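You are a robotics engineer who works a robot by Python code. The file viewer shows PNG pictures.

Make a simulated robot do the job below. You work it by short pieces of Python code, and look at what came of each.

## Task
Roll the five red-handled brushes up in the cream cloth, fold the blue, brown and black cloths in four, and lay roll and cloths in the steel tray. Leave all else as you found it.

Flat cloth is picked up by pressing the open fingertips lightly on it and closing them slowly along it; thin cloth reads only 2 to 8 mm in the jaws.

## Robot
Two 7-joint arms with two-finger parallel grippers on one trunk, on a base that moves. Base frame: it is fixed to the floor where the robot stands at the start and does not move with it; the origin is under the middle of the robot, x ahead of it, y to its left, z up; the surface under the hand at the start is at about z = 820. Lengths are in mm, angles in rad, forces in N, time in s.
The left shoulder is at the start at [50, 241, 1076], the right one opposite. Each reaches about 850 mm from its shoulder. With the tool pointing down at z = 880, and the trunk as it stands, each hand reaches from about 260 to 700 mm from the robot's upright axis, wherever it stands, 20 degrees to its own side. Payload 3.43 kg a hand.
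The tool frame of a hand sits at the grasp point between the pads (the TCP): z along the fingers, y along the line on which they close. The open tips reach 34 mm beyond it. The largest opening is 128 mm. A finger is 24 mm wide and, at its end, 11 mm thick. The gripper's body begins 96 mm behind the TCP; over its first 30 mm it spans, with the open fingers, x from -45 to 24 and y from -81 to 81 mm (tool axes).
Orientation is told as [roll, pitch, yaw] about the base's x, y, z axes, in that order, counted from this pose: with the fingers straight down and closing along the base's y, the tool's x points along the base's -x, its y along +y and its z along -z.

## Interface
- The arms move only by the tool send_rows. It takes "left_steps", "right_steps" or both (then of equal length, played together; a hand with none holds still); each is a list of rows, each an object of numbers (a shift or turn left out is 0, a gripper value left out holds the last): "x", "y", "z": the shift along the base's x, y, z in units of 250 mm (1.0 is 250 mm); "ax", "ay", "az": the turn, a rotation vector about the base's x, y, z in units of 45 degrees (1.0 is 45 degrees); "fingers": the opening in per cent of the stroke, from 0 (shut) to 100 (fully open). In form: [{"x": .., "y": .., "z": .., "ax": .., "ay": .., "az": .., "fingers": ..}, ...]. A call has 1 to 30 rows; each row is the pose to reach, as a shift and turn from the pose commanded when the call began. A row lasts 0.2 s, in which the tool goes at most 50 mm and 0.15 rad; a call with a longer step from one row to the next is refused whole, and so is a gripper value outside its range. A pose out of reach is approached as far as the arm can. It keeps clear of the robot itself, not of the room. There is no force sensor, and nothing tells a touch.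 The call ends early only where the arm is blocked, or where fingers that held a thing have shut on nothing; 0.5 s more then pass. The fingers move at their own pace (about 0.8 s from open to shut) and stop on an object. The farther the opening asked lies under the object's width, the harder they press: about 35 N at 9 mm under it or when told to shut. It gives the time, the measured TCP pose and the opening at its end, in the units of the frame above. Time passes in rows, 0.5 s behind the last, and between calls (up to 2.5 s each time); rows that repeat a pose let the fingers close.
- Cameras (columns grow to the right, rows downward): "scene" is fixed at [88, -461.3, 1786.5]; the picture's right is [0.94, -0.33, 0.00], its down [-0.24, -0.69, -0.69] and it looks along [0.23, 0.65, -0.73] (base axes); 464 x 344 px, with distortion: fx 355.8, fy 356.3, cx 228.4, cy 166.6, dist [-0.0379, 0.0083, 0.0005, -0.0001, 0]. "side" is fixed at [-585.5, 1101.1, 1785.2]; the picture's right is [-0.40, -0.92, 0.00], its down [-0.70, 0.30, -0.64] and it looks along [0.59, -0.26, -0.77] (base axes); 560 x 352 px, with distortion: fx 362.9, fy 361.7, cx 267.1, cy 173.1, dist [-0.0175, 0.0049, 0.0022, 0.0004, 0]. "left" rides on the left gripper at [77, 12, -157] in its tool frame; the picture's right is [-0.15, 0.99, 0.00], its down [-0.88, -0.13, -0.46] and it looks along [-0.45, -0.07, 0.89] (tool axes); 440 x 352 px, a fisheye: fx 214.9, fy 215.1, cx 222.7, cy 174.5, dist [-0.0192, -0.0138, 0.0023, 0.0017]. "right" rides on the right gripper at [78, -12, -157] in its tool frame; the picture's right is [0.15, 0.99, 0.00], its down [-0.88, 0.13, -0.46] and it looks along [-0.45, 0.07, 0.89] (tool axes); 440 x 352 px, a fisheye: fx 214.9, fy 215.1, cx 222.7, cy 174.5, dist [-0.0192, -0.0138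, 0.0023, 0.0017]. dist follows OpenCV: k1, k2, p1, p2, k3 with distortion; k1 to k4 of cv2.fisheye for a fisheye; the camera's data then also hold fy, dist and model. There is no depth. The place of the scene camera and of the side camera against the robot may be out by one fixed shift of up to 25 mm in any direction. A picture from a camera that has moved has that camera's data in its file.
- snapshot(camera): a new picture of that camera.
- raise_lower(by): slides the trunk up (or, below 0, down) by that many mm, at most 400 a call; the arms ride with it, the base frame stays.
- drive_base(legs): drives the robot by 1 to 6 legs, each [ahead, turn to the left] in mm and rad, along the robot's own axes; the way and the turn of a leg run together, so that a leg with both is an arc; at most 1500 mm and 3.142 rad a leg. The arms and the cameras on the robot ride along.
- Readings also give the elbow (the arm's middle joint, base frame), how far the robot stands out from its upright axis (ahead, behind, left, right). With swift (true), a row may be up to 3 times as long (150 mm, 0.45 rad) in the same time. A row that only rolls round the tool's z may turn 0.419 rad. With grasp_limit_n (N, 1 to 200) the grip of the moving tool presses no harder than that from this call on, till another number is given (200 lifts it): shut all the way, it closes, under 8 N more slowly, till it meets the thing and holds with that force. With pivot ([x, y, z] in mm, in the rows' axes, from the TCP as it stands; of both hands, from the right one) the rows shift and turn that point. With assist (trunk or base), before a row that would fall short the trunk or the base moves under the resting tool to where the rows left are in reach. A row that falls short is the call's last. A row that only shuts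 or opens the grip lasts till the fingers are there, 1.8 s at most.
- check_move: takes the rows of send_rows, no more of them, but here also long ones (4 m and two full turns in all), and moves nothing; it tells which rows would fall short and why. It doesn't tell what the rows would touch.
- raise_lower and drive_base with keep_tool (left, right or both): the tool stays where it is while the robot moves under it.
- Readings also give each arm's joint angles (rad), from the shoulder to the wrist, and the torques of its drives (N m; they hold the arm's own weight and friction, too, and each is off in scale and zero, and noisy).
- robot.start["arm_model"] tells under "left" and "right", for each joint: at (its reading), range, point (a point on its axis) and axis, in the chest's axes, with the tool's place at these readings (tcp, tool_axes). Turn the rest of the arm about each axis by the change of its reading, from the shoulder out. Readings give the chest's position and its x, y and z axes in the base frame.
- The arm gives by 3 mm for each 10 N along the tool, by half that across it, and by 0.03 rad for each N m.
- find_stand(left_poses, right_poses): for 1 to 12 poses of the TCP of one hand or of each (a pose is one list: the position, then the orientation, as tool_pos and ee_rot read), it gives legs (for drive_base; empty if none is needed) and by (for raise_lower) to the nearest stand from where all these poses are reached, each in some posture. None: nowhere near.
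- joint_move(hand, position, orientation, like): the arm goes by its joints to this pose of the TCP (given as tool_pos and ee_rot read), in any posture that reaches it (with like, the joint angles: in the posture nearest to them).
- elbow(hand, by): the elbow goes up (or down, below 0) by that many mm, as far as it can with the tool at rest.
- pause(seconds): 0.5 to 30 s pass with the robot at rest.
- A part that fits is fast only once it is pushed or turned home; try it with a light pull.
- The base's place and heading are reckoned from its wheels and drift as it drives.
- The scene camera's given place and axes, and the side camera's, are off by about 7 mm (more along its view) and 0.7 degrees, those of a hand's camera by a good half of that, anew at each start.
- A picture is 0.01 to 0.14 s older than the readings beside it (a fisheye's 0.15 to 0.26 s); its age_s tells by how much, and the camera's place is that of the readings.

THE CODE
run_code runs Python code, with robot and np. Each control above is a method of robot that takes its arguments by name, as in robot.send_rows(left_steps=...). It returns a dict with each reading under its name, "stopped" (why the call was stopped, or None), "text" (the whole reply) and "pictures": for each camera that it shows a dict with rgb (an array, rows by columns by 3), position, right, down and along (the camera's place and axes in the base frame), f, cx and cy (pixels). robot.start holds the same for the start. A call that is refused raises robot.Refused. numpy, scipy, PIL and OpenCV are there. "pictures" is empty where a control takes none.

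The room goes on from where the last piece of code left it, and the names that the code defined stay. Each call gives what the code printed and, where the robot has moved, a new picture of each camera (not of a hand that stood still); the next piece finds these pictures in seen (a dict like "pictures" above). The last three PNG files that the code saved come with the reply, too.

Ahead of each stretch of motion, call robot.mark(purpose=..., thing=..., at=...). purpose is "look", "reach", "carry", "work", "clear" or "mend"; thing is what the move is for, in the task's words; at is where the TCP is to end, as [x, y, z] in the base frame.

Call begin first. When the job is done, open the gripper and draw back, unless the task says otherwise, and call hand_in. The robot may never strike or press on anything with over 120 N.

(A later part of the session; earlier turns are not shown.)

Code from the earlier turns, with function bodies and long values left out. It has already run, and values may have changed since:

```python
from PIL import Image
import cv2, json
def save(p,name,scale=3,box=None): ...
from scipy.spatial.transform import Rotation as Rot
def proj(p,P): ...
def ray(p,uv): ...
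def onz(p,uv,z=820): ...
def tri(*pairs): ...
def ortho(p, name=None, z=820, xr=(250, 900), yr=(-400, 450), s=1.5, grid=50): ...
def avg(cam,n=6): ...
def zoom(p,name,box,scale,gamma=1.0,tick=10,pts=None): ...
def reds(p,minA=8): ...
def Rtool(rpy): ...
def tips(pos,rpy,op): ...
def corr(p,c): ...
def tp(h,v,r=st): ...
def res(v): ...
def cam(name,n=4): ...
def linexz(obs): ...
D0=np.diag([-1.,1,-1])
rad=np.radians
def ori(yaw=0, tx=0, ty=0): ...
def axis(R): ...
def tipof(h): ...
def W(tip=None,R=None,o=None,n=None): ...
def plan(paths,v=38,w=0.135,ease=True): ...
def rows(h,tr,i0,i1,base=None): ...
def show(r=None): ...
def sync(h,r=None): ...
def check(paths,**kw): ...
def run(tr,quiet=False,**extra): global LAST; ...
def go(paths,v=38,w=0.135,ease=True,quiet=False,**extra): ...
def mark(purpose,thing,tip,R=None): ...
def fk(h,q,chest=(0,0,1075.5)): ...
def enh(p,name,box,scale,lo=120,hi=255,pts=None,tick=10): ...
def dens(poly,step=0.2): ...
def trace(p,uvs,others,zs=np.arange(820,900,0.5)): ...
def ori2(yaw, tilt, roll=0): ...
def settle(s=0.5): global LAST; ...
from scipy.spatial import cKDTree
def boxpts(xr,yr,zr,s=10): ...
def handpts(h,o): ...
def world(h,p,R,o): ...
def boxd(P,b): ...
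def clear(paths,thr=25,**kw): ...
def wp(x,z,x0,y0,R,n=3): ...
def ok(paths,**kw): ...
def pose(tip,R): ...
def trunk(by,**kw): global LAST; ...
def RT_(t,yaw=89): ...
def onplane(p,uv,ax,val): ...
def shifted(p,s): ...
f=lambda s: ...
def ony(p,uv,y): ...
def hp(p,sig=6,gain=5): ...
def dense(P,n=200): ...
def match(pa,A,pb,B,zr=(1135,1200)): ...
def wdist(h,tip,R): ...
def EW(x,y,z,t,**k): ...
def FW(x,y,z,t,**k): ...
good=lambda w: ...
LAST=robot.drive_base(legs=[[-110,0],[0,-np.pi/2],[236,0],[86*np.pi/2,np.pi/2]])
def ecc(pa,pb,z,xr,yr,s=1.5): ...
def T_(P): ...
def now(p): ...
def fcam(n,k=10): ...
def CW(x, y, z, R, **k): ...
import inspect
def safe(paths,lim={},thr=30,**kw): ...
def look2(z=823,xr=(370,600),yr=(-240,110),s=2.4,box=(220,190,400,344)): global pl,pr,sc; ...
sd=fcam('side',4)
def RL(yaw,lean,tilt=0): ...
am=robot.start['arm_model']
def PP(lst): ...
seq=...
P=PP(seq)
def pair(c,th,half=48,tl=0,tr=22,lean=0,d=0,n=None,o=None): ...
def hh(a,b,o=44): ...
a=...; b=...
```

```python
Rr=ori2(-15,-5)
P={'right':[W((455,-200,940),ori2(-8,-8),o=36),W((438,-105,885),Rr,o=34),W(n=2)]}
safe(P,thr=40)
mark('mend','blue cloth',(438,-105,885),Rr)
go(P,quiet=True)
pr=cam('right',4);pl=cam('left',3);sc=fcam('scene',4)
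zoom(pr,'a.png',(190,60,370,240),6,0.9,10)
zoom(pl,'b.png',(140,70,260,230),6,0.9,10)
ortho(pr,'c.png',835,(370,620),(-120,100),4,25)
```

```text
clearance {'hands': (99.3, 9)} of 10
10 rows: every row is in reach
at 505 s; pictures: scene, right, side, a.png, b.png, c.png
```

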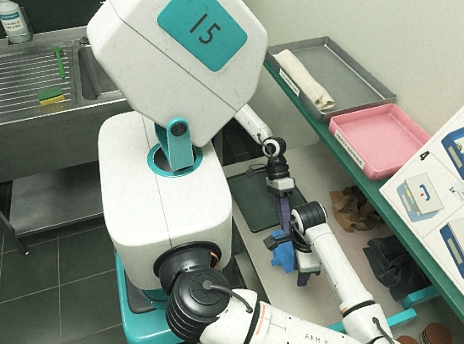

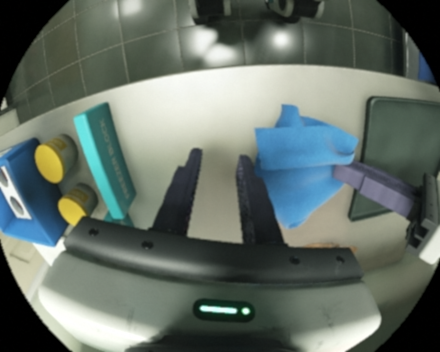

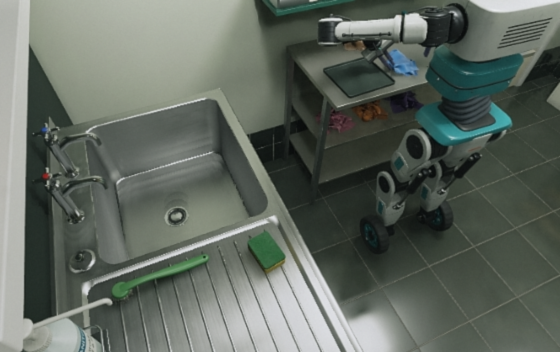

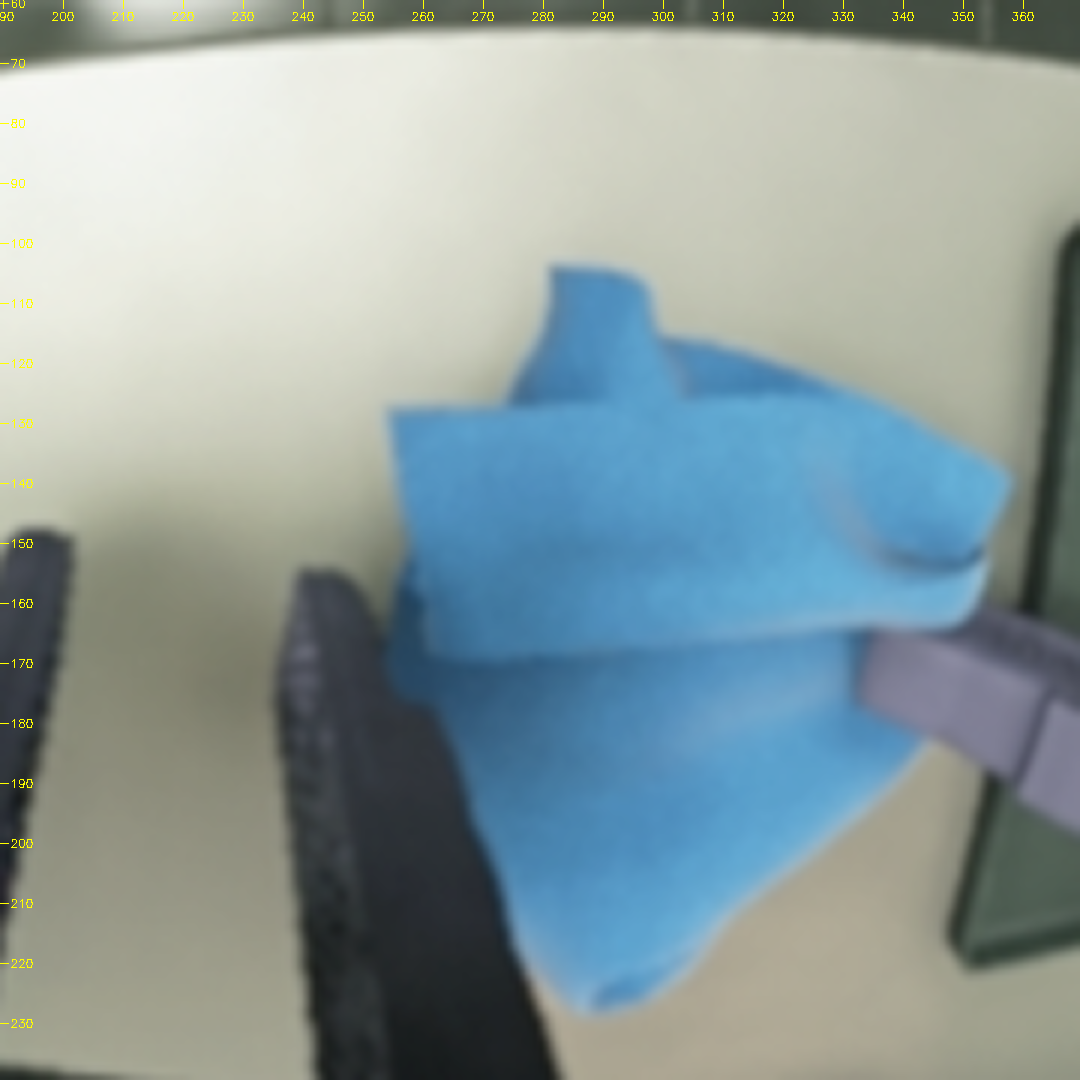

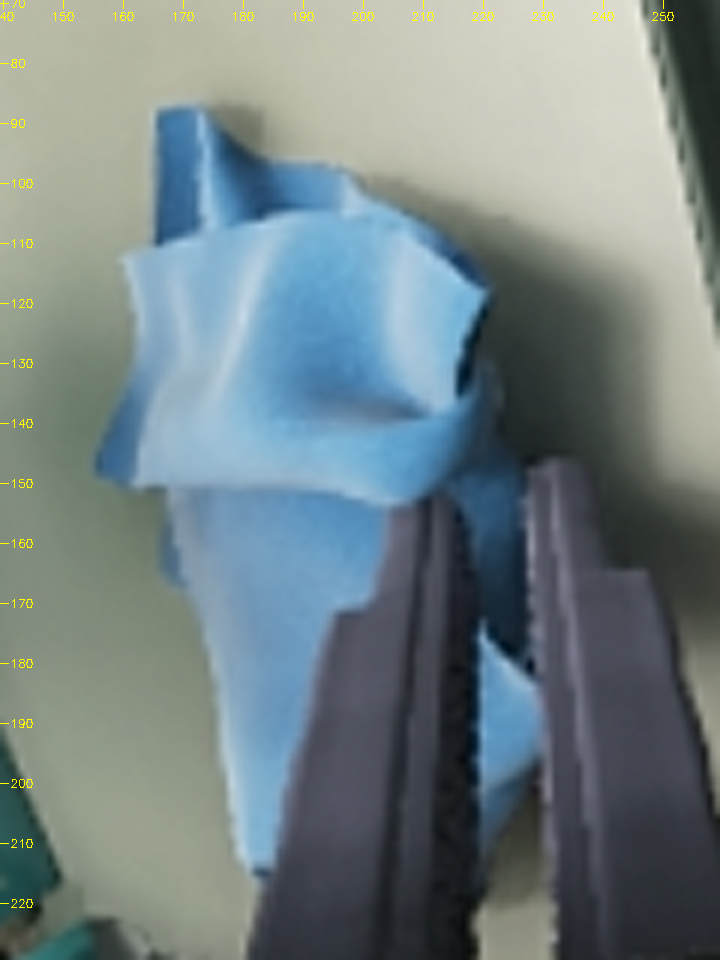

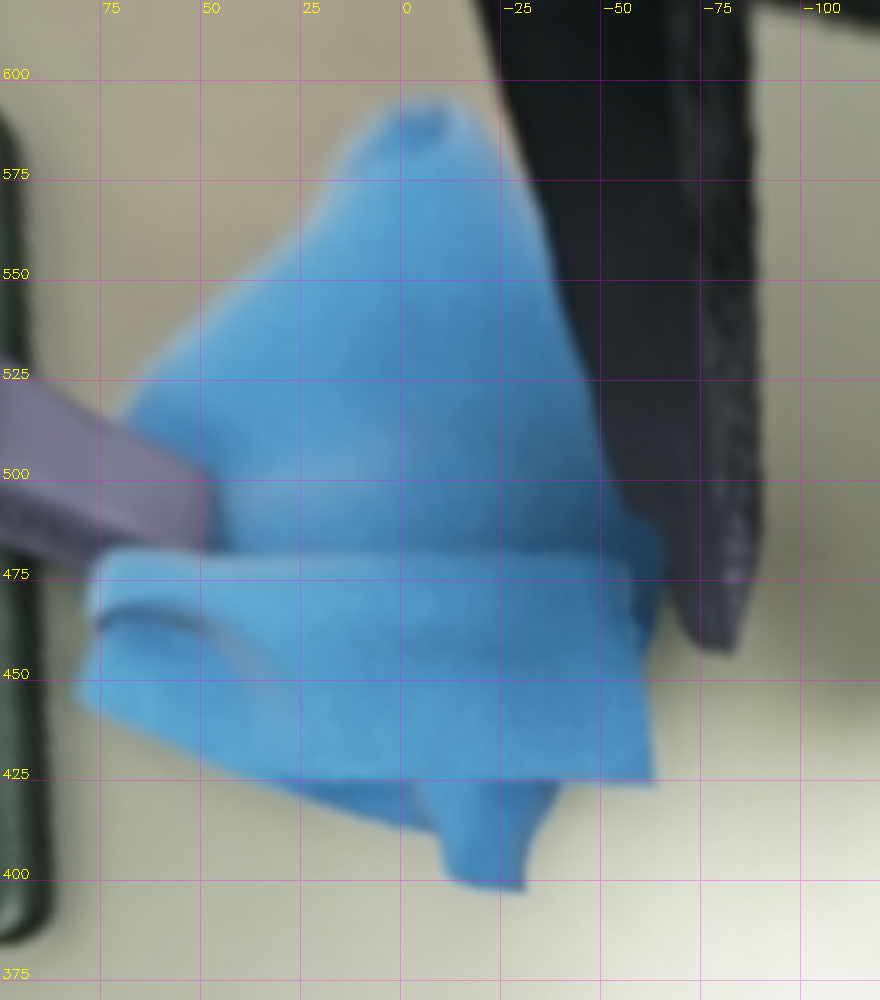

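```python
for n,a,b in [('TR',(254,127.5),(159.5,112)),('ridge end',(261,168.5),(155,148)),('tab',(281,104),(165.5,87.5)),('tab crest',(297,107),(174,87.5)),('hem mid',(358,139),(221,118)),('far',(288,229),(182,215)),('low tab',(255,175),(168,166))]:
    print(n,tri((pr,a),(pl,b)))
im=enh(pr) if False else None
a=zoom(pr,None,(240,90,320,190),10,1.0,10);g=a.astype(np.float32);g=np.clip((g-np.percentile(g[...,2],1))*2.2,0,255)
h=cv2.cvtColor(a,cv2.COLOR_RGB2GRAY).astype(np.float32);h=np.clip(128+7*(cv2.GaussianBlur(h,(0,0),5)-cv2.GaussianBlur(h,(0,0),30)),0,255).astype(np.uint8)
Image.fromarray(np.hstack([a,np.stack([h]*3,-1)])).save('a.png')
```

```text
TR (array([426.5, -62.9, 826. ]), [0.1, 0.1])
ridge end (array([469.6, -59. , 849.9]), [0.4, 0.4])
tab (array([398.3, -29.8, 828.5]), [0.3, 0.3])
tab crest (array([402.1, -10.5, 830. ]), [0.5, 0.5])
hem mid (array([438.7,  70.3, 849.2]), [0.1, 0.1])
far (array([558. , -23. , 864.7]), [3.7, 3.7])
low tab (array([496.5, -64.4, 833. ]), [6.3, 6.3])
at 505 s; pictures: a.png
```

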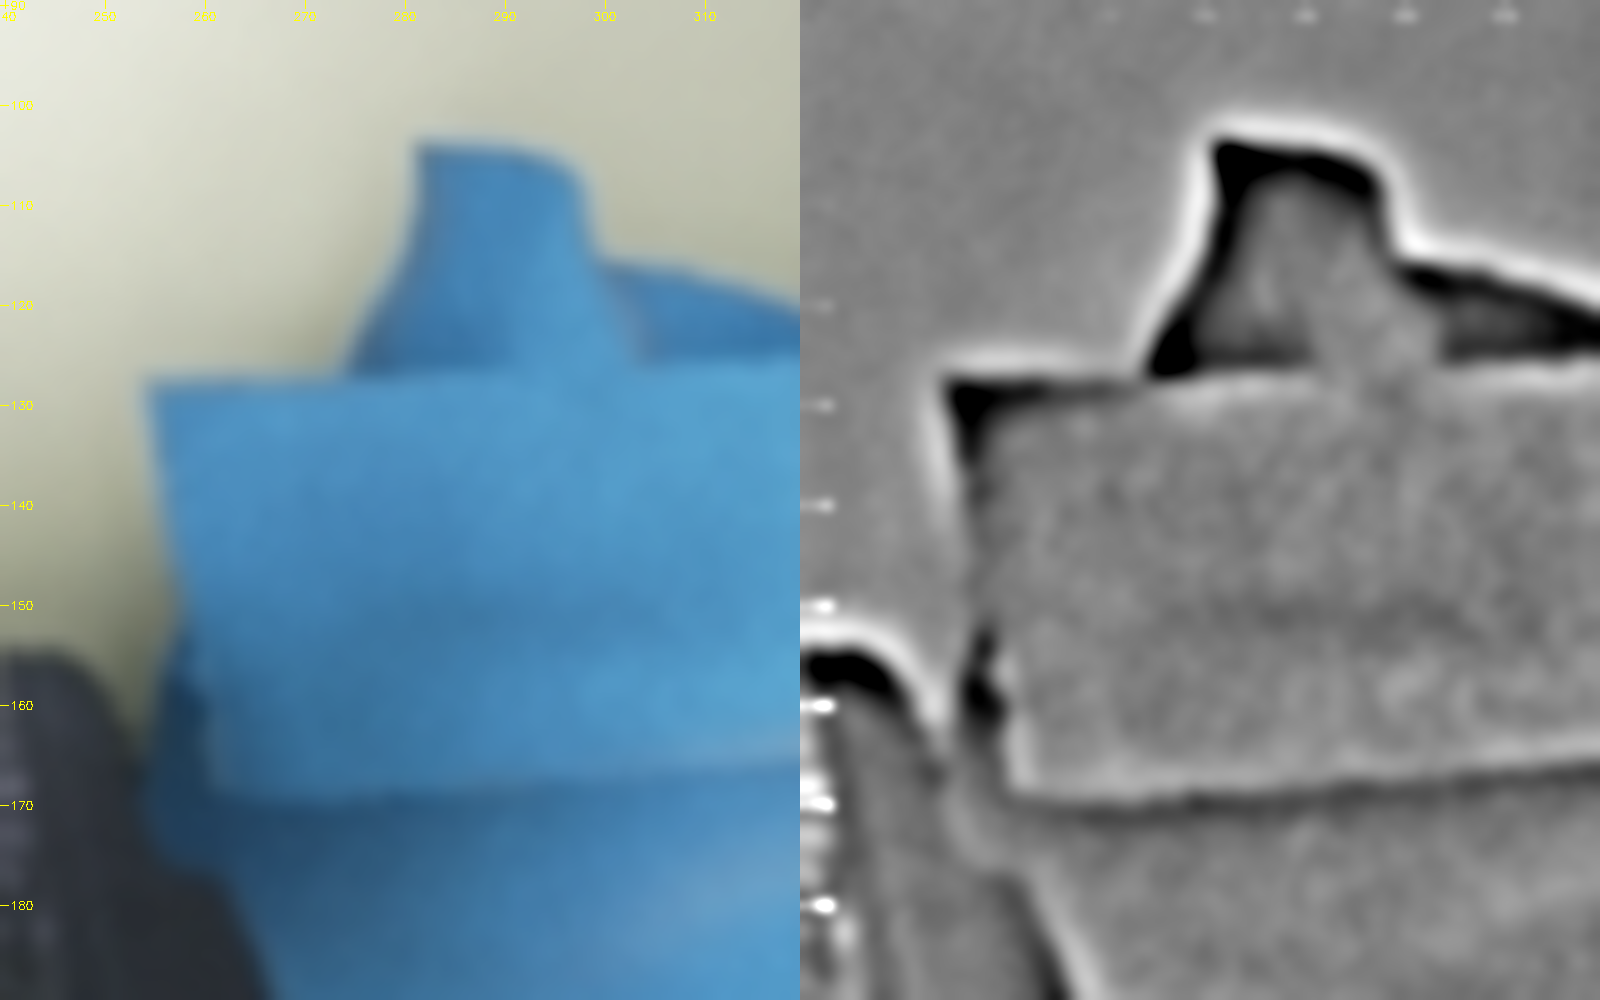

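```python
Rr=ori2(-45,0)
P={'right':[W((428.5,-62,850),Rr,o=30,n=4),W((428.5,-61,821.0),o=29,n=4),W(n=1),W((438,-51.5,821.0),o=0,n=7),W(n=2)]}
safe(P,thr=40)
mark('mend','blue cloth',(438,-51.5,821),Rr)
go(P)
if LAST['right_opening']>0.3:
    go({'right':[W((445,-55,880),n=4),W(n=2)]},quiet=True)
pr=cam('right',4);pl=cam('left',3);sc=fcam('scene',4)
zoom(pr,'a.png',(160,60,360,260),5,0.9,10)
zoom(pl,'b.png',(120,70,260,230),6,0.9,10)
print(LAST['right_opening'])
```

```text
clearance {'hands': (49.8, 15), 'right-table': (1.0, 7)} of 18
18 rows: every row is in reach
left tip [480.3  50.3 838.5] err [0.3 0.3 0.4] [-0.1  0.   0.1] open 9.6 elb [364.0, 475.0, 1153.0] q [ 1.24  0.89 -1.79  1.9  -1.35  0.62 -2.47] tau [12.1  1.3  6.   1.7  0.4 -0.4  0.1]
right tip [438.  -51.  822.6] err [-0.1  0.3  1.6] [ 0.4 -0.2  0.1] open 0.0 elb [397.0, -350.0, 1100.0] q [ 1.12  0.44 -1.55  1.97 -2.02  1.57 -0.86] tau [10.7  0.1  4.5  1.4 -0.1  0.   0. ]
t 509.7 chest [99.2, 15.1, 1226.2] stopped None
0.0
at 510 s; pictures: scene, right, side, a.png, b.png
```

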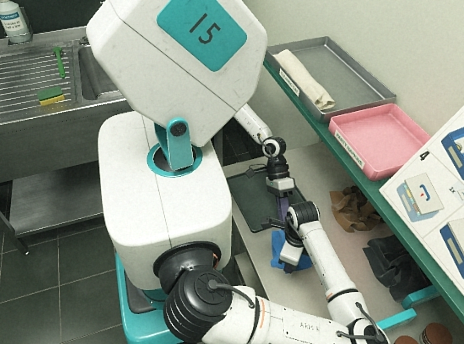

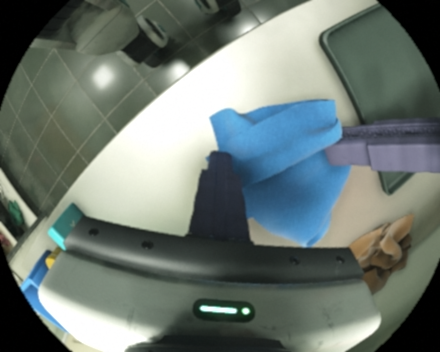

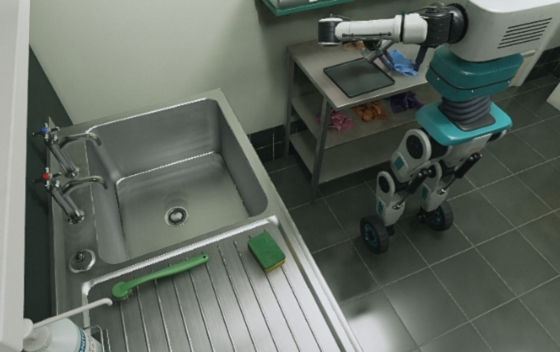

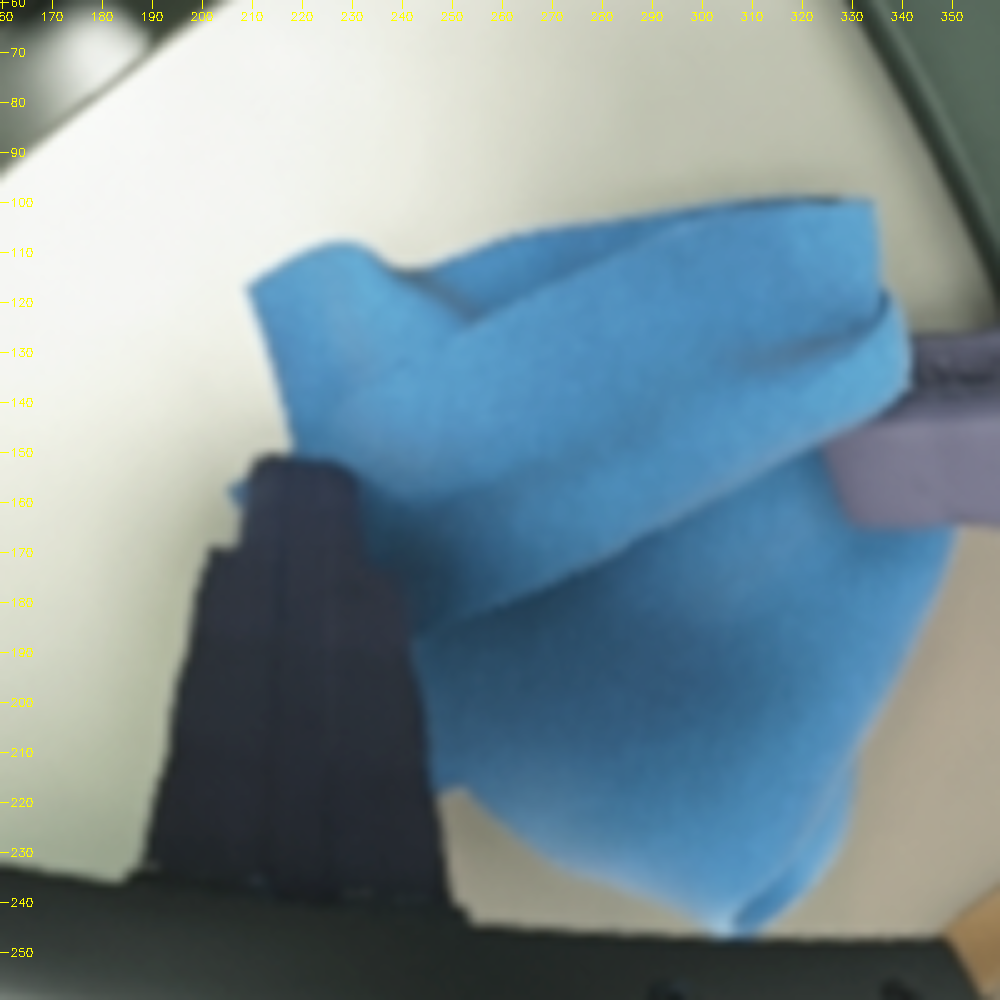

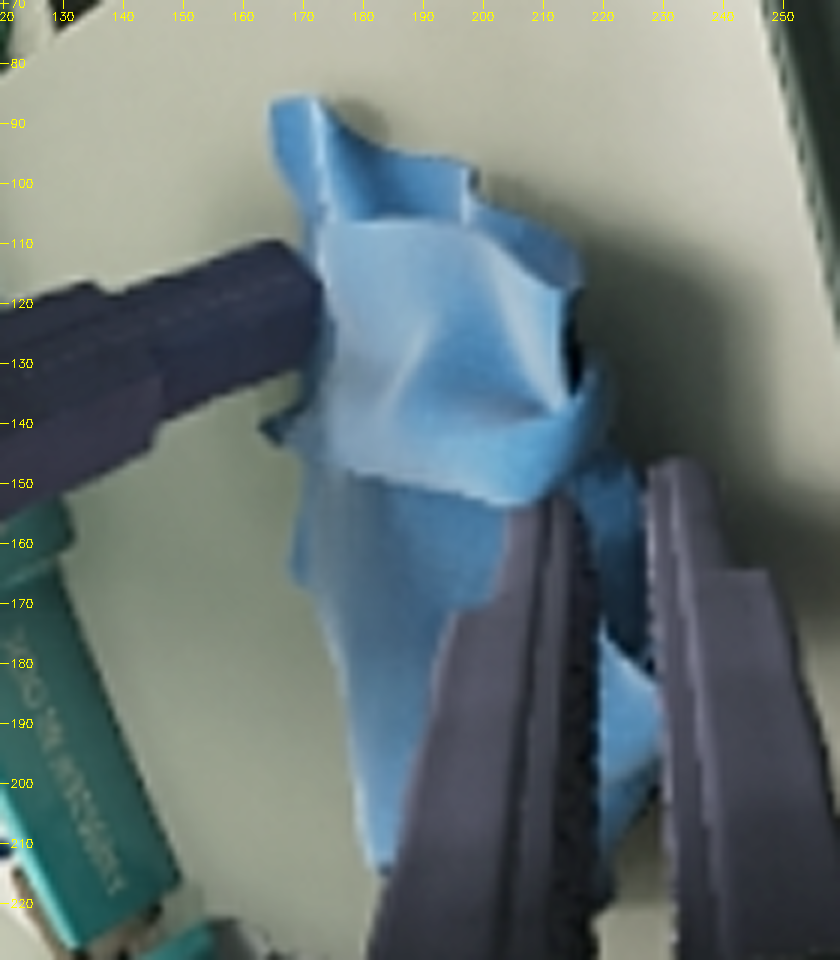

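```python
Rr=ori2(-25,0)
P={'right':[W((438,-53,835),n=2),W((440,-62,862),Rr,o=38,n=3),W(n=3)]}
mark('mend','blue cloth',(440,-62,862),Rr)
safe(P,thr=40);go(P,quiet=True)
pr=cam('right',4);pl=cam('left',3);sc=fcam('scene',4)
zoom(pr,'a.png',(180,80,320,210),8,0.9,10)
zoom(pl,'b.png',(130,70,240,190),8,0.9,10)
```

```text
clearance {'hands': (50.3, 0), 'right-table': (6.9, 0)} of 8
8 rows: every row is in reach
at 511 s; pictures: scene, right, side, a.png, b.png
```

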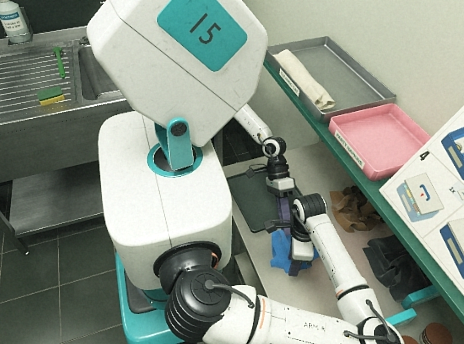

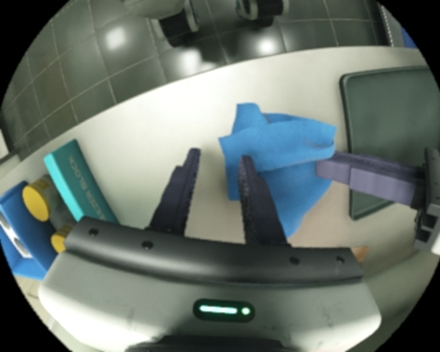

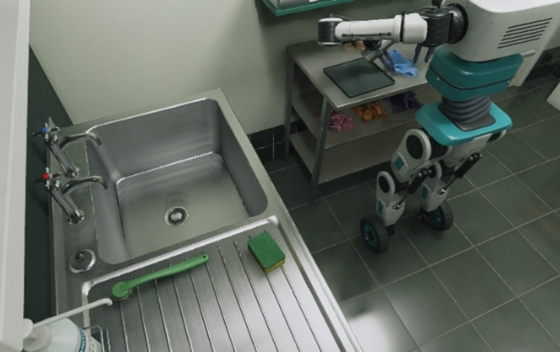

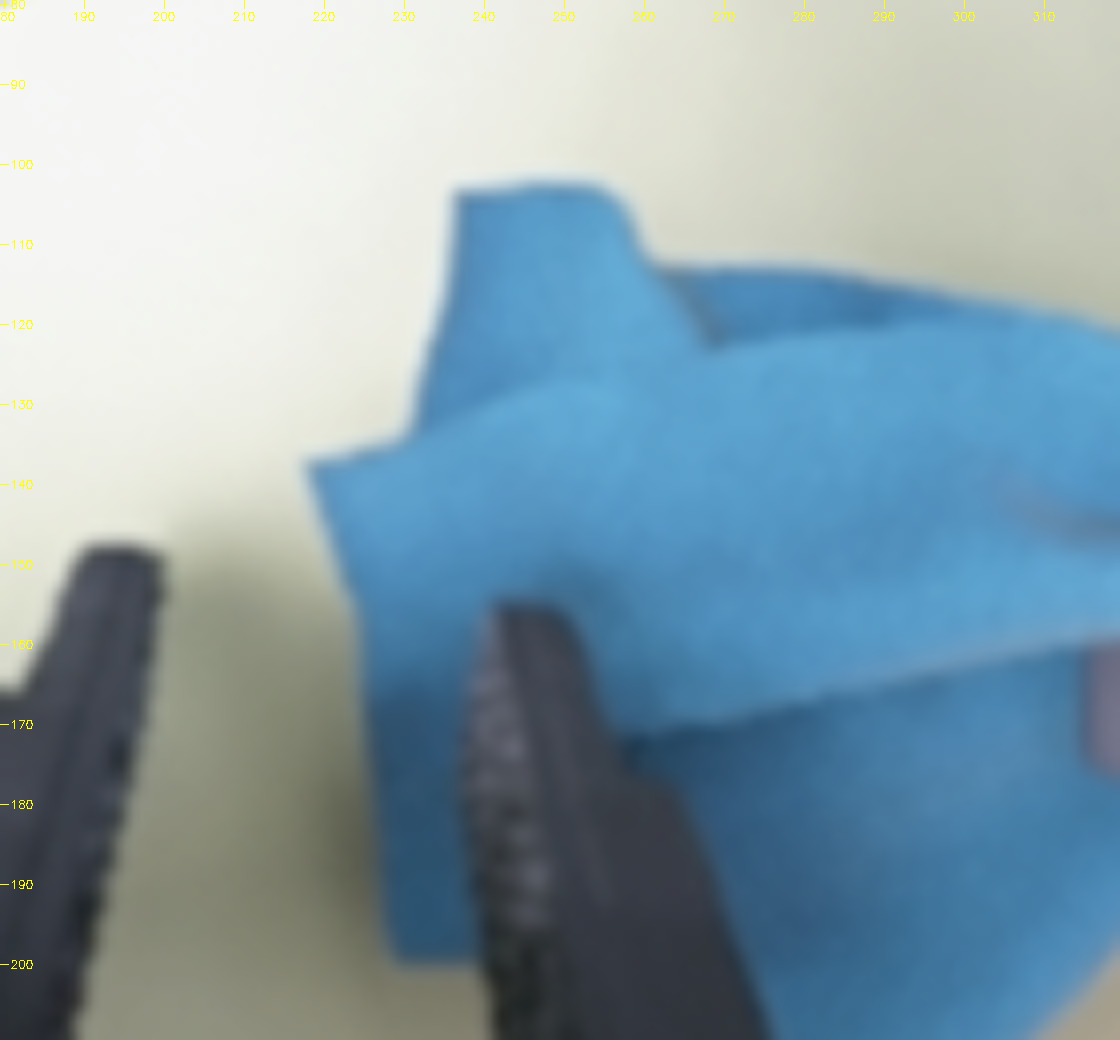

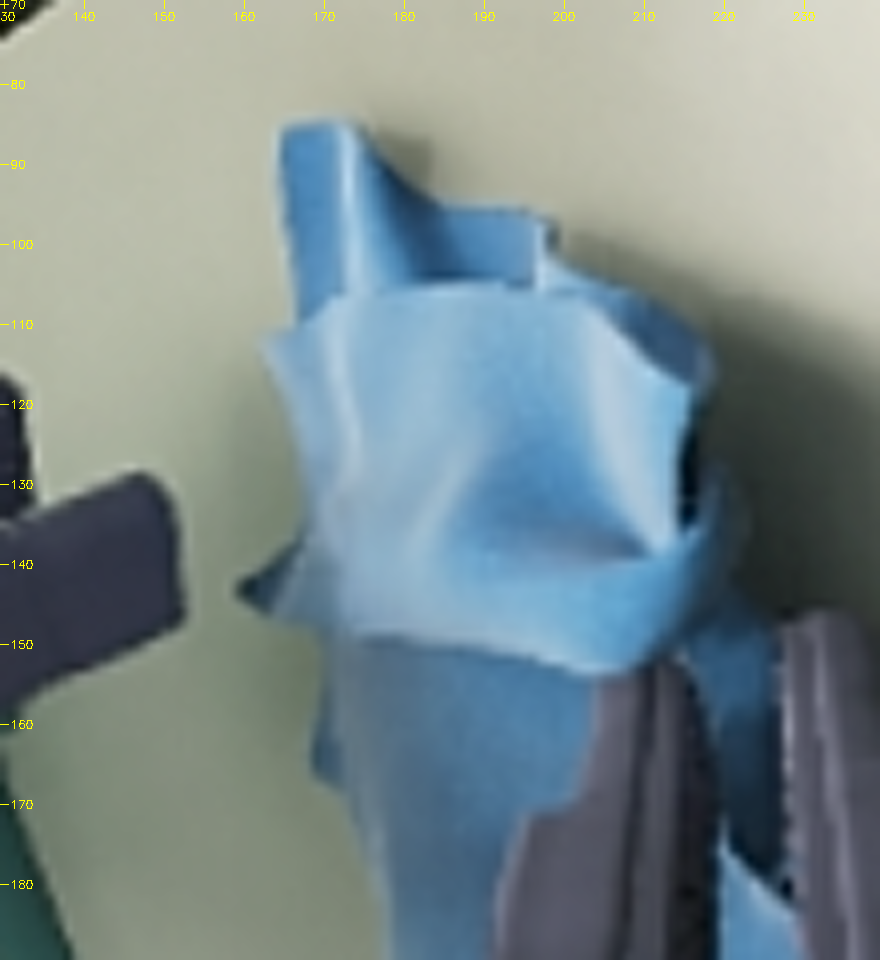

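```python
print(tri((pr,(217.5,137)),(pl,(162,112))),tri((pr,(236,103)),(pl,(164.5,85.5))))
match(pl,[(165,120),(167,128),(167,135),(163,139),(158.5,143),(164,147)],pr,[(217.5,137),(221,147),(224.5,157),(225,168),(226,180),(228,199)],zr=(818,860))
print([onz(pr,u,823).round(1) for u in [(236,103),(234,118),(231,133),(226,180),(228,199)]])
```

```text
(array([426.9, -60.3, 823.5]), [0.6, 0.6]) (array([394.7, -30.6, 828.3]), [0.5, 0.5])
(165, 120) [439.2 -60.1 822.5] miss 0.3 zrange 822.5 823.0
(167, 128) [450.4 -58.9 823.5] miss 0.3 zrange 823.0 823.5
(167, 135) [459.9 -61.5 825. ] miss 0.3 zrange 825.0 825.5
(163, 139) [463.1 -62.  832.5] miss 0.2 zrange 832.5 833.0
(158.5, 143) [465.7 -61.8 841. ] miss 0.3 zrange 840.5 841.0
(164, 147) [474.4 -64.  833.5] miss 0.1 zrange 833.5 833.5
[array([394.9, -30.3, 823. ]), array([410.5, -36.8, 823. ]), array([426.1, -44.5, 823. ]), array([481.4, -65.7, 823. ]), array([508.7, -70.6, 823. ])]
at 511 s; pictures: none, as the robot has not moved
```

```python
for rl in (3.5,-3.5):
    R=ori2(-90,0,rl);c=R.apply([0,1,0]);
    if c[0]*c[2]>0: Rr=R;print(rl,c)
P={'right':[W((437,-62,852),Rr,o=38,n=5),W((437,-61.5,821.2),n=4),W(n=1),W((435,-61.5,821.0),ori2(-90,0),o=0,n=8),W(n=2)]}
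safe(P,thr=45,lim={'table':-1.5})
mark('mend','blue cloth',(435,-61.5,821),Rr)
go(P)
if LAST['right_opening']>0.3:
    go({'right':[W((448,-62,870),n=4),W(n=2)]},quiet=True)
pr=cam('right',4);pl=cam('left',3);sc=fcam('scene',4)
zoom(pr,'a.png',(130,40,330,240),5,0.9,10)
zoom(pl,'b.png',(120,70,260,230),6,0.9,10)
print(LAST['right_opening'])
```

```text
3.5 [9.98134798e-01 1.66533454e-16 6.10485395e-02]
clearance {'hands': (48.9, 23), 'right-table': (-0.6, 13)} of 24
24 rows: every row is in reach
left tip [480.3  50.2 838.5] err [0.3 0.2 0.4] [-0.1  0.   0.1] open 9.6 elb [364.0, 475.0, 1153.0] q [ 1.24  0.89 -1.79  1.9  -1.35  0.62 -2.47] tau [12.1  1.3  5.9  1.6  0.4 -0.5  0.1]
right tip [435.5 -61.  822.8] err [0.4 0.4 1.8] [ 0.1 -0.2 -0. ] open 1.7 elb [383.0, -358.0, 1082.0] q [ 1.03  0.46 -1.46  2.   -2.07  1.64 -0.12] tau [10.2 -0.5  4.1  1.8  0.3  0.  -0.1]
t 516.3 chest [99.3, 15.0, 1226.2] stopped None
1.7
at 518 s; pictures: scene, right, side, a.png, b.png
```

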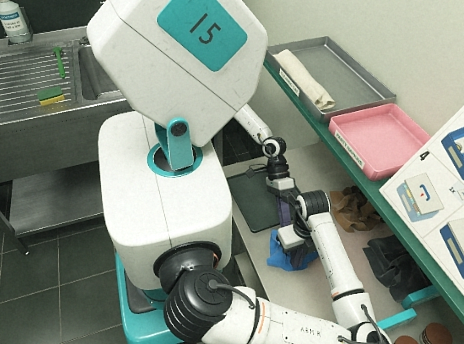

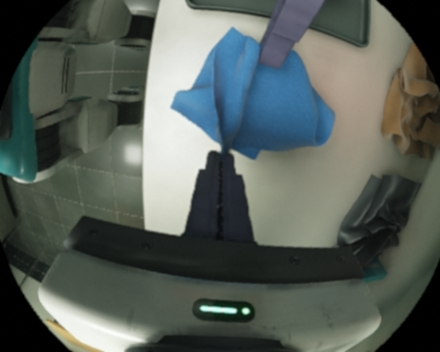

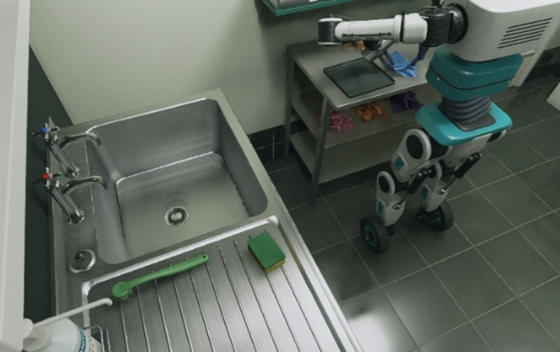

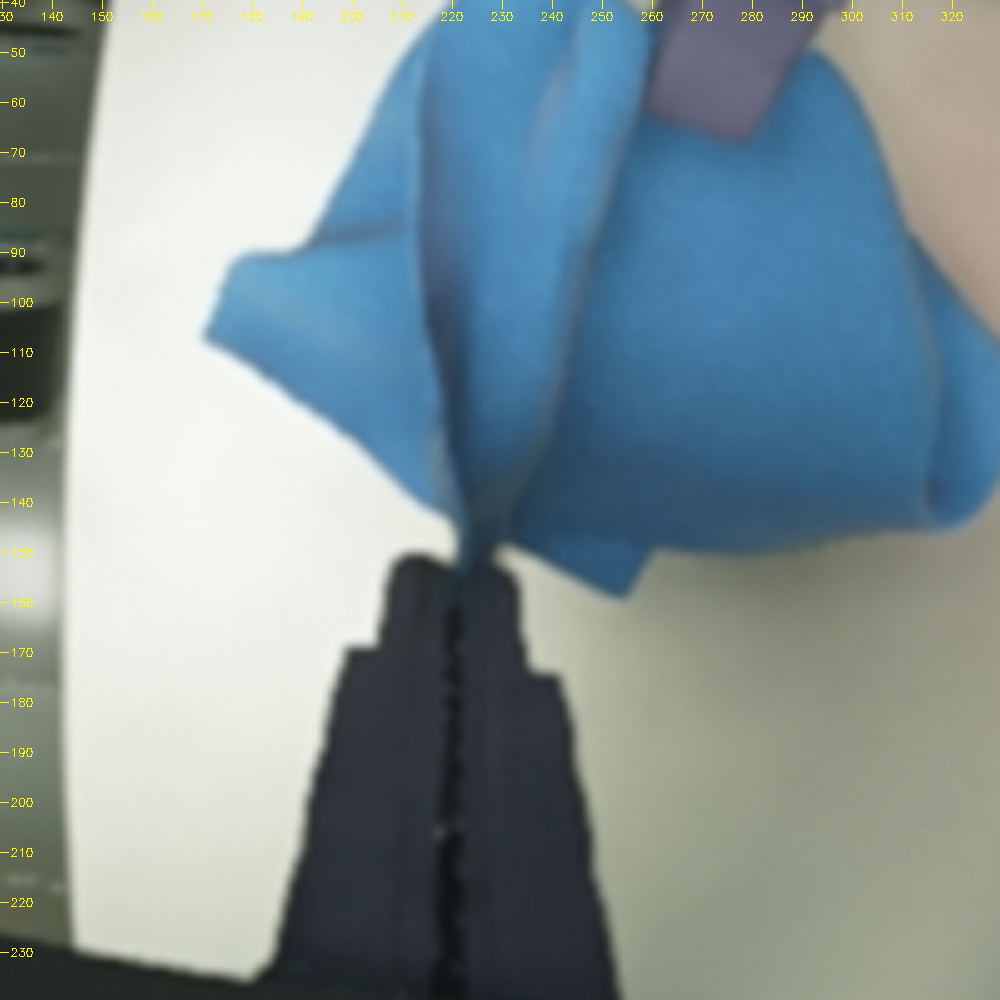

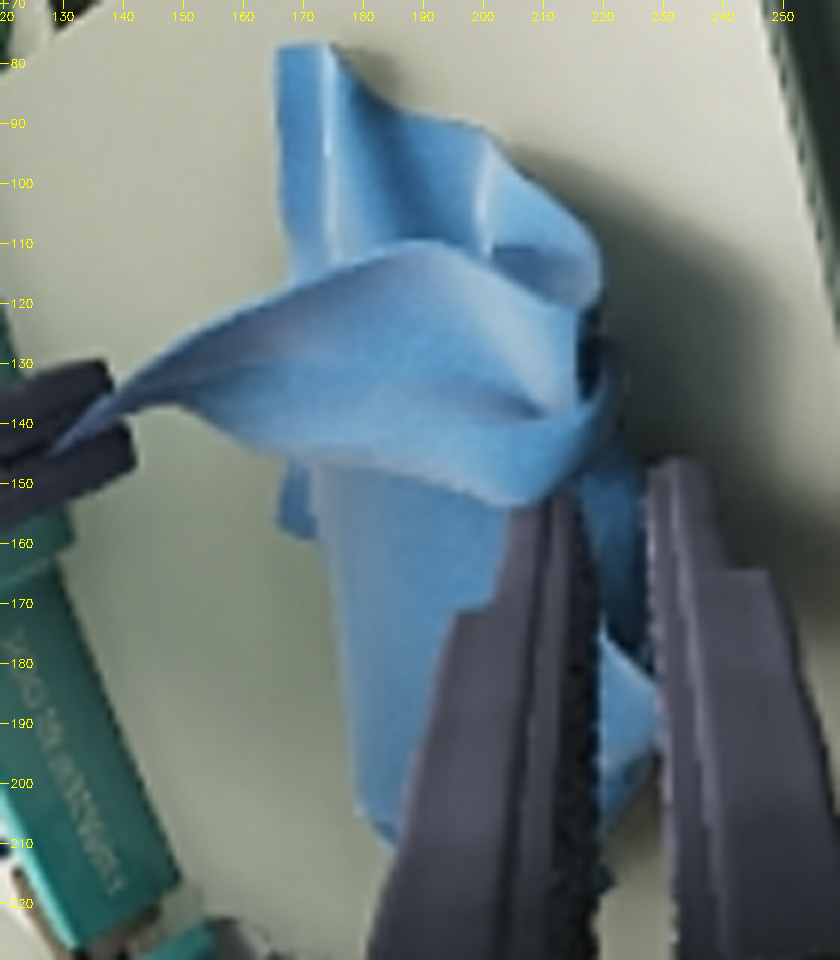

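```python
Rr=ori2(-60,0)
P={'right':[W((485,-55,910),ori2(-75,0),n=3),W((535,-35,925),Rr,n=3),W(n=3)]}
safe(P,thr=45)
mark('mend','blue cloth',(535,-35,925),Rr)
go(P,quiet=True)
pr=cam('right',4);pl=cam('left',3);sc=fcam('scene',4)
zoom(pr,'a.png',(110,10,330,210),5,0.9,10)
zoom(pl,'b.png',(100,60,260,240),6,0.9,10)
zoom(sc,'c.png',(260,210,350,290),9,0.8,10)
print(LAST['right_opening'])
```

```text
clearance {'hands': (77.1, 0), 'right-shelf': (10.2, 5), 'right-pink': (21.8, 5), 'right-card': (26.3, 5)} of 9
9 rows: every row is in reach
1.7
at 520 s; pictures: scene, right, side, a.png, b.png, c.png
```

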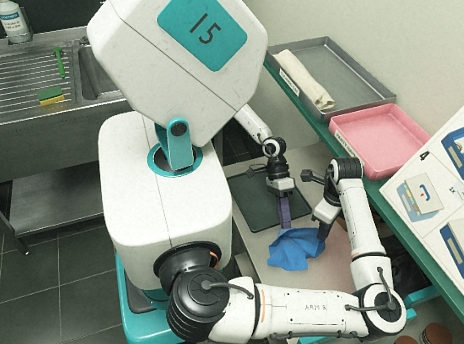

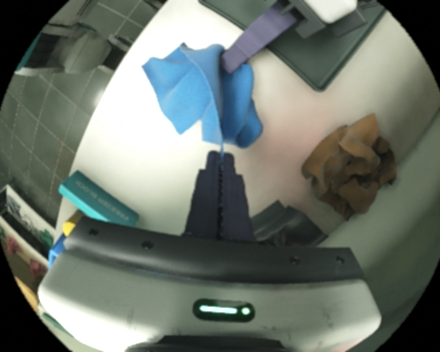

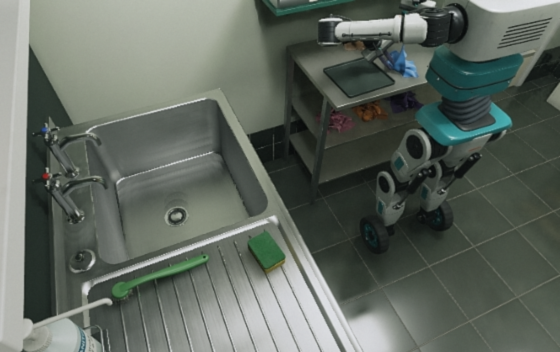

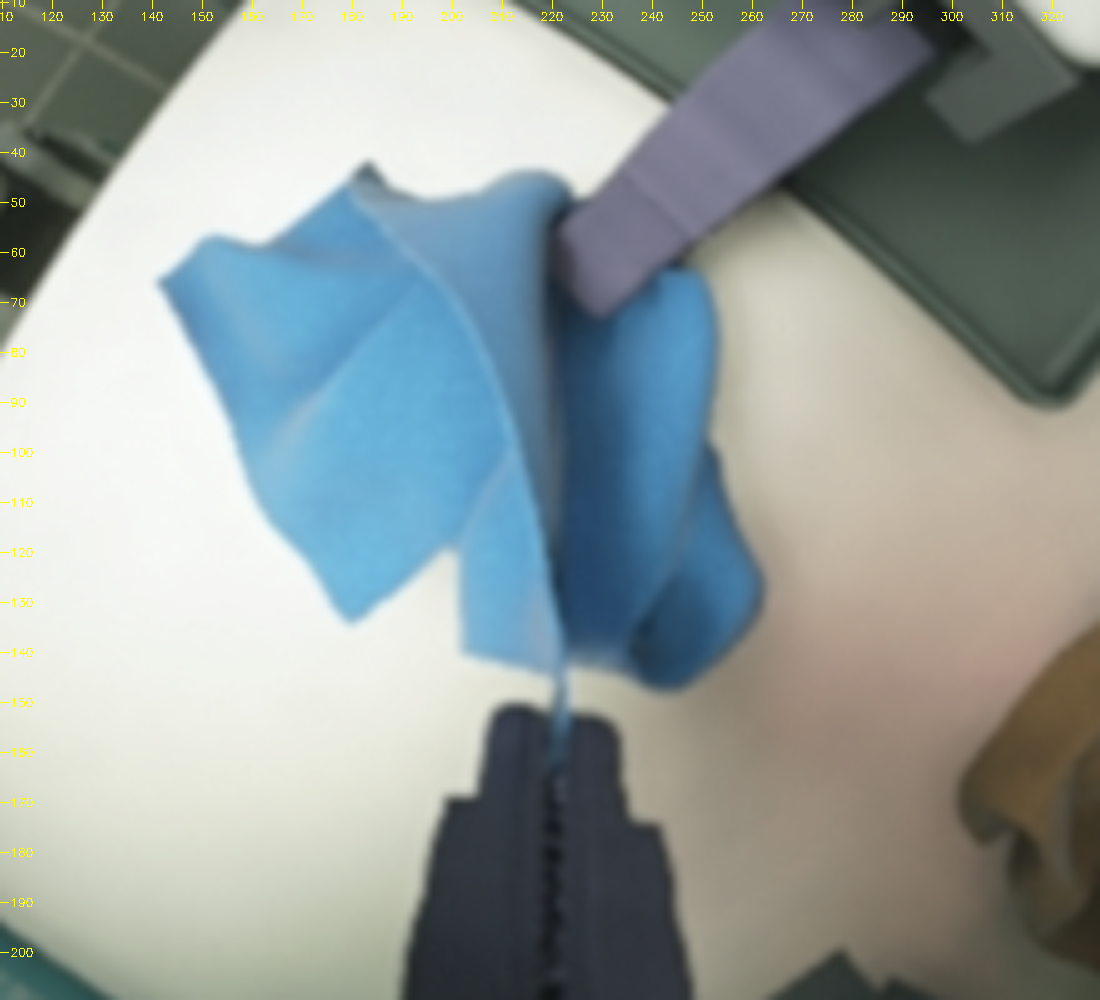

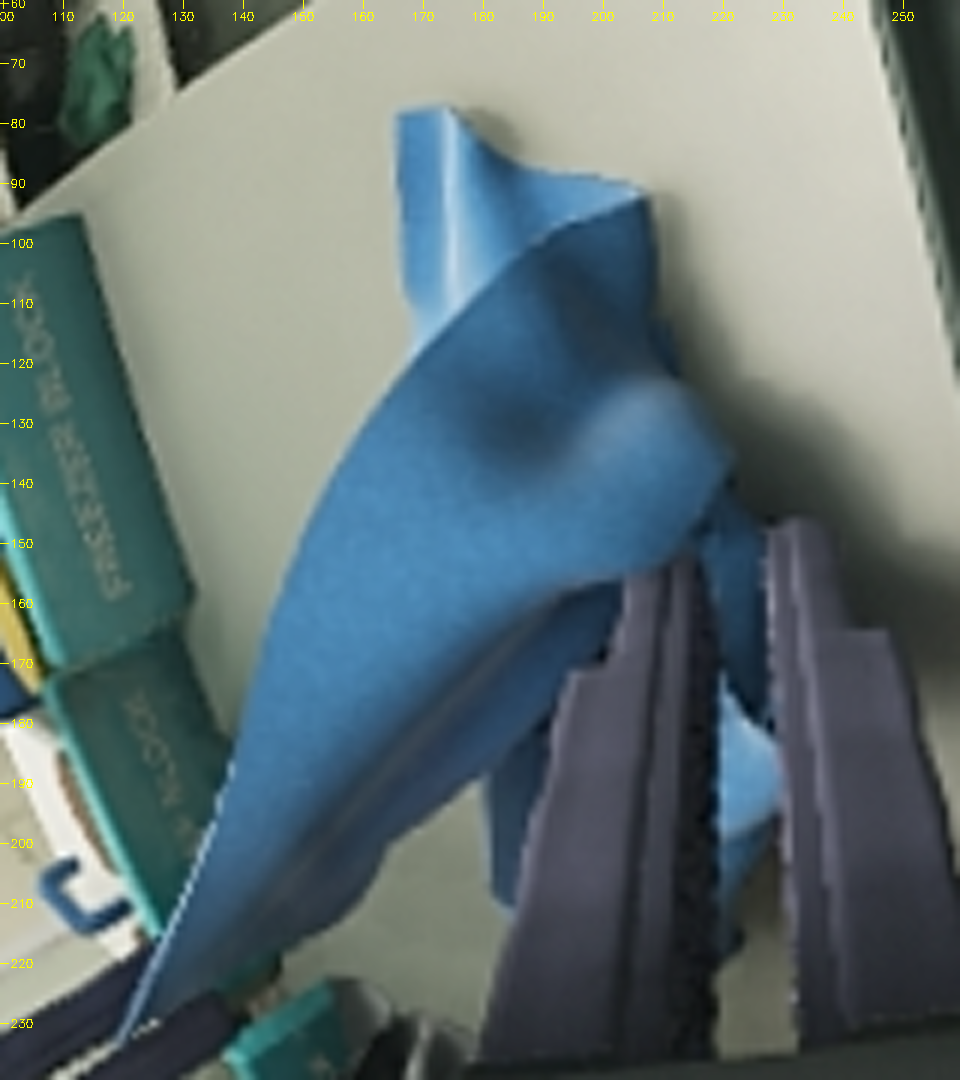

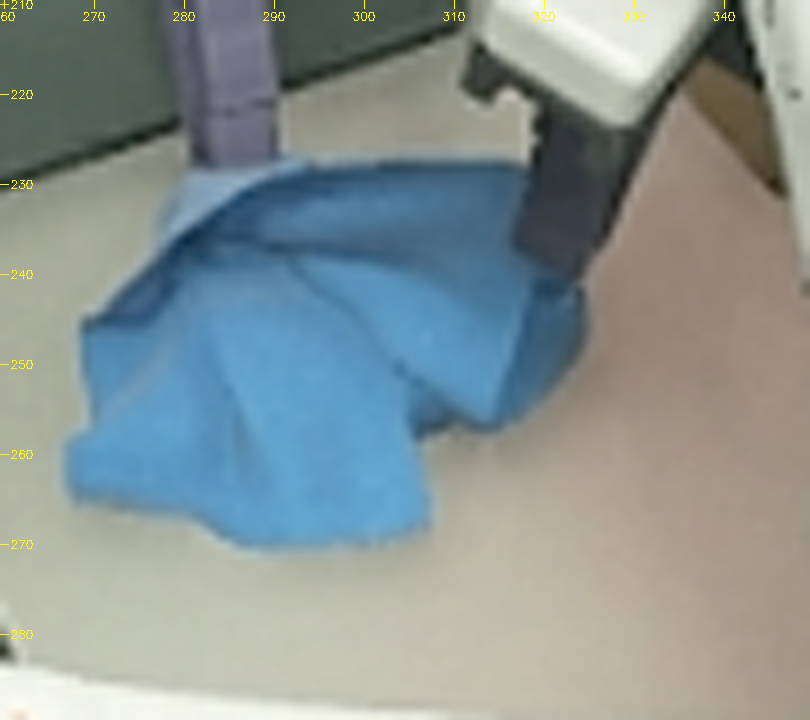

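```python
P={'left':[W((480,54,841),o=36,n=3),W((474,120,915),RL(-3,-32),o=44,n=3),W((460,175,945),RL(0,-20),n=3),W(n=3),W(n=3)],
   'right':[W(n=3),W((525,-38,940),ori2(-55,-3),n=3),W((490,-45,1030),ori2(-40,-5),n=3),W((470,-60,1125),ori2(-20,-5),n=3),W(n=3)]}
safe(P,thr=45)
mark('mend','blue cloth',(470,-60,1125),ori2(-20,-5))
go(P,quiet=True)
pr=cam('right',4);pl=cam('left',3);sc=fcam('scene',4);sd=fcam('side',4)
zoom(pr,'a.png',(150,40,310,200),6,0.9,10)
zoom(pl,'b.png',(0,40,220,260),4.5,0.9,10)
im=np.hstack([zoom(sc,None,(260,180,350,290),7,0.8,10),zoom(sd,None,(380,0,460,110),7,0.8,10)]);Image.fromarray(im).save('c.png')
print(LAST['right_opening'])
```

```text
clearance {'hands': (77.9, 5), 'left-dtray': (4.6, 3), 'left-table': (1.6, 2), 'right-shelf': (0.0, 6), 'right-pink': (3.2, 7), 'right-card': (26.3, 0)} of 18
Traceback (most recent call last):
  File "code171", line 3, in <module>
    safe(P,thr=45)
    ~~~~^^^^^^^^^^
  File "code147", line 13, in safe
    assert v>=l,(k,v,i)
           ^^^^
AssertionError: ('left-dtray', 4.6, 3)
at 520 s; pictures: none, as the robot has not moved
```

```python
P={'left':[W((480,52,843),o=28,n=3),W((477,85,900),RL(-3,-35),o=36,n=3),W((460,175,945),RL(0,-20),o=44,n=3),W(n=3),W(n=3)],
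   'right':[W((530,-36,926),n=3),W((500,-42,950),ori2(-52,-5),n=3),W((478,-50,1035),ori2(-38,-5),n=3),W((465,-60,1125),ori2(-20,-5),n=3),W(n=3)]}
safe(P,thr=45,lim={'dtray':6})
mark('mend','blue cloth',(465,-60,1125),ori2(-20,-5))
go(P,quiet=True)
pr=cam('right',4);pl=cam('left',3);sc=fcam('scene',4);sd=fcam('side',4)
zoom(pr,'a.png',(150,40,310,200),6,0.9,10)
zoom(pl,'b.png',(0,40,220,260),4.5,0.9,10)
im=np.hstack([zoom(sc,None,(260,180,350,290),7,0.8,10),zoom(sd,None,(380,0,460,110),7,0.8,10)]);Image.fromarray(im).save('c.png')
print(LAST['right_opening'])
```

```text
clearance {'hands': (60.0, 5), 'left-dtray': (12.3, 2), 'left-table': (6.3, 2), 'right-shelf': (0.0, 4), 'right-pink': (17.1, 5), 'right-card': (27.2, 0)} of 17
Traceback (most recent call last):
  File "code172", line 3, in <module>
    safe(P,thr=45,lim={'dtray':6})
    ~~~~^^^^^^^^^^^^^^^^^^^^^^^^^^
  File "code147", line 13, in safe
    assert v>=l,(k,v,i)
           ^^^^
AssertionError: ('right-shelf', 0.0, 4)
at 520 s; pictures: none, as the robot has not moved
```

```python
P={'left':[W((480,52,843),o=28,n=3),W((477,85,900),RL(-3,-35),o=36,n=3),W((460,175,945),RL(0,-20),o=44,n=3),W(n=3),W(n=3)],
   'right':[W((528,-36,923),n=3),W((488,-48,926),ori2(-48,-6),n=3),W((470,-55,1020),ori2(-35,-6),n=3),W((465,-60,1125),ori2(-20,-5),n=3),W(n=3)]}
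safe(P,thr=45,lim={'dtray':6,'shelf':9})
mark('mend','blue cloth',(465,-60,1125),ori2(-20,-5))
go(P,quiet=True)
pr=cam('right',4);pl=cam('left',3);sc=fcam('scene',4);sd=fcam('side',4)
zoom(pr,'a.png',(150,40,310,200),6,0.9,10)
zoom(pl,'b.png',(0,40,220,260),4.5,0.9,10)
im=np.hstack([zoom(sc,None,(260,180,350,290),7,0.8,10),zoom(sd,None,(380,0,460,110),7,0.8,10)]);Image.fromarray(im).save('c.png')
print(LAST['right_opening'])
```

```text
clearance {'hands': (52.3, 5), 'left-dtray': (12.3, 2), 'left-table': (6.3, 2), 'right-shelf': (11.7, 0), 'right-pink': (23.3, 0), 'right-card': (27.6, 0)} of 17
17 rows: every row is in reach
1.7
at 525 s; pictures: scene, right, left, side, a.png, b.png, c.png
```

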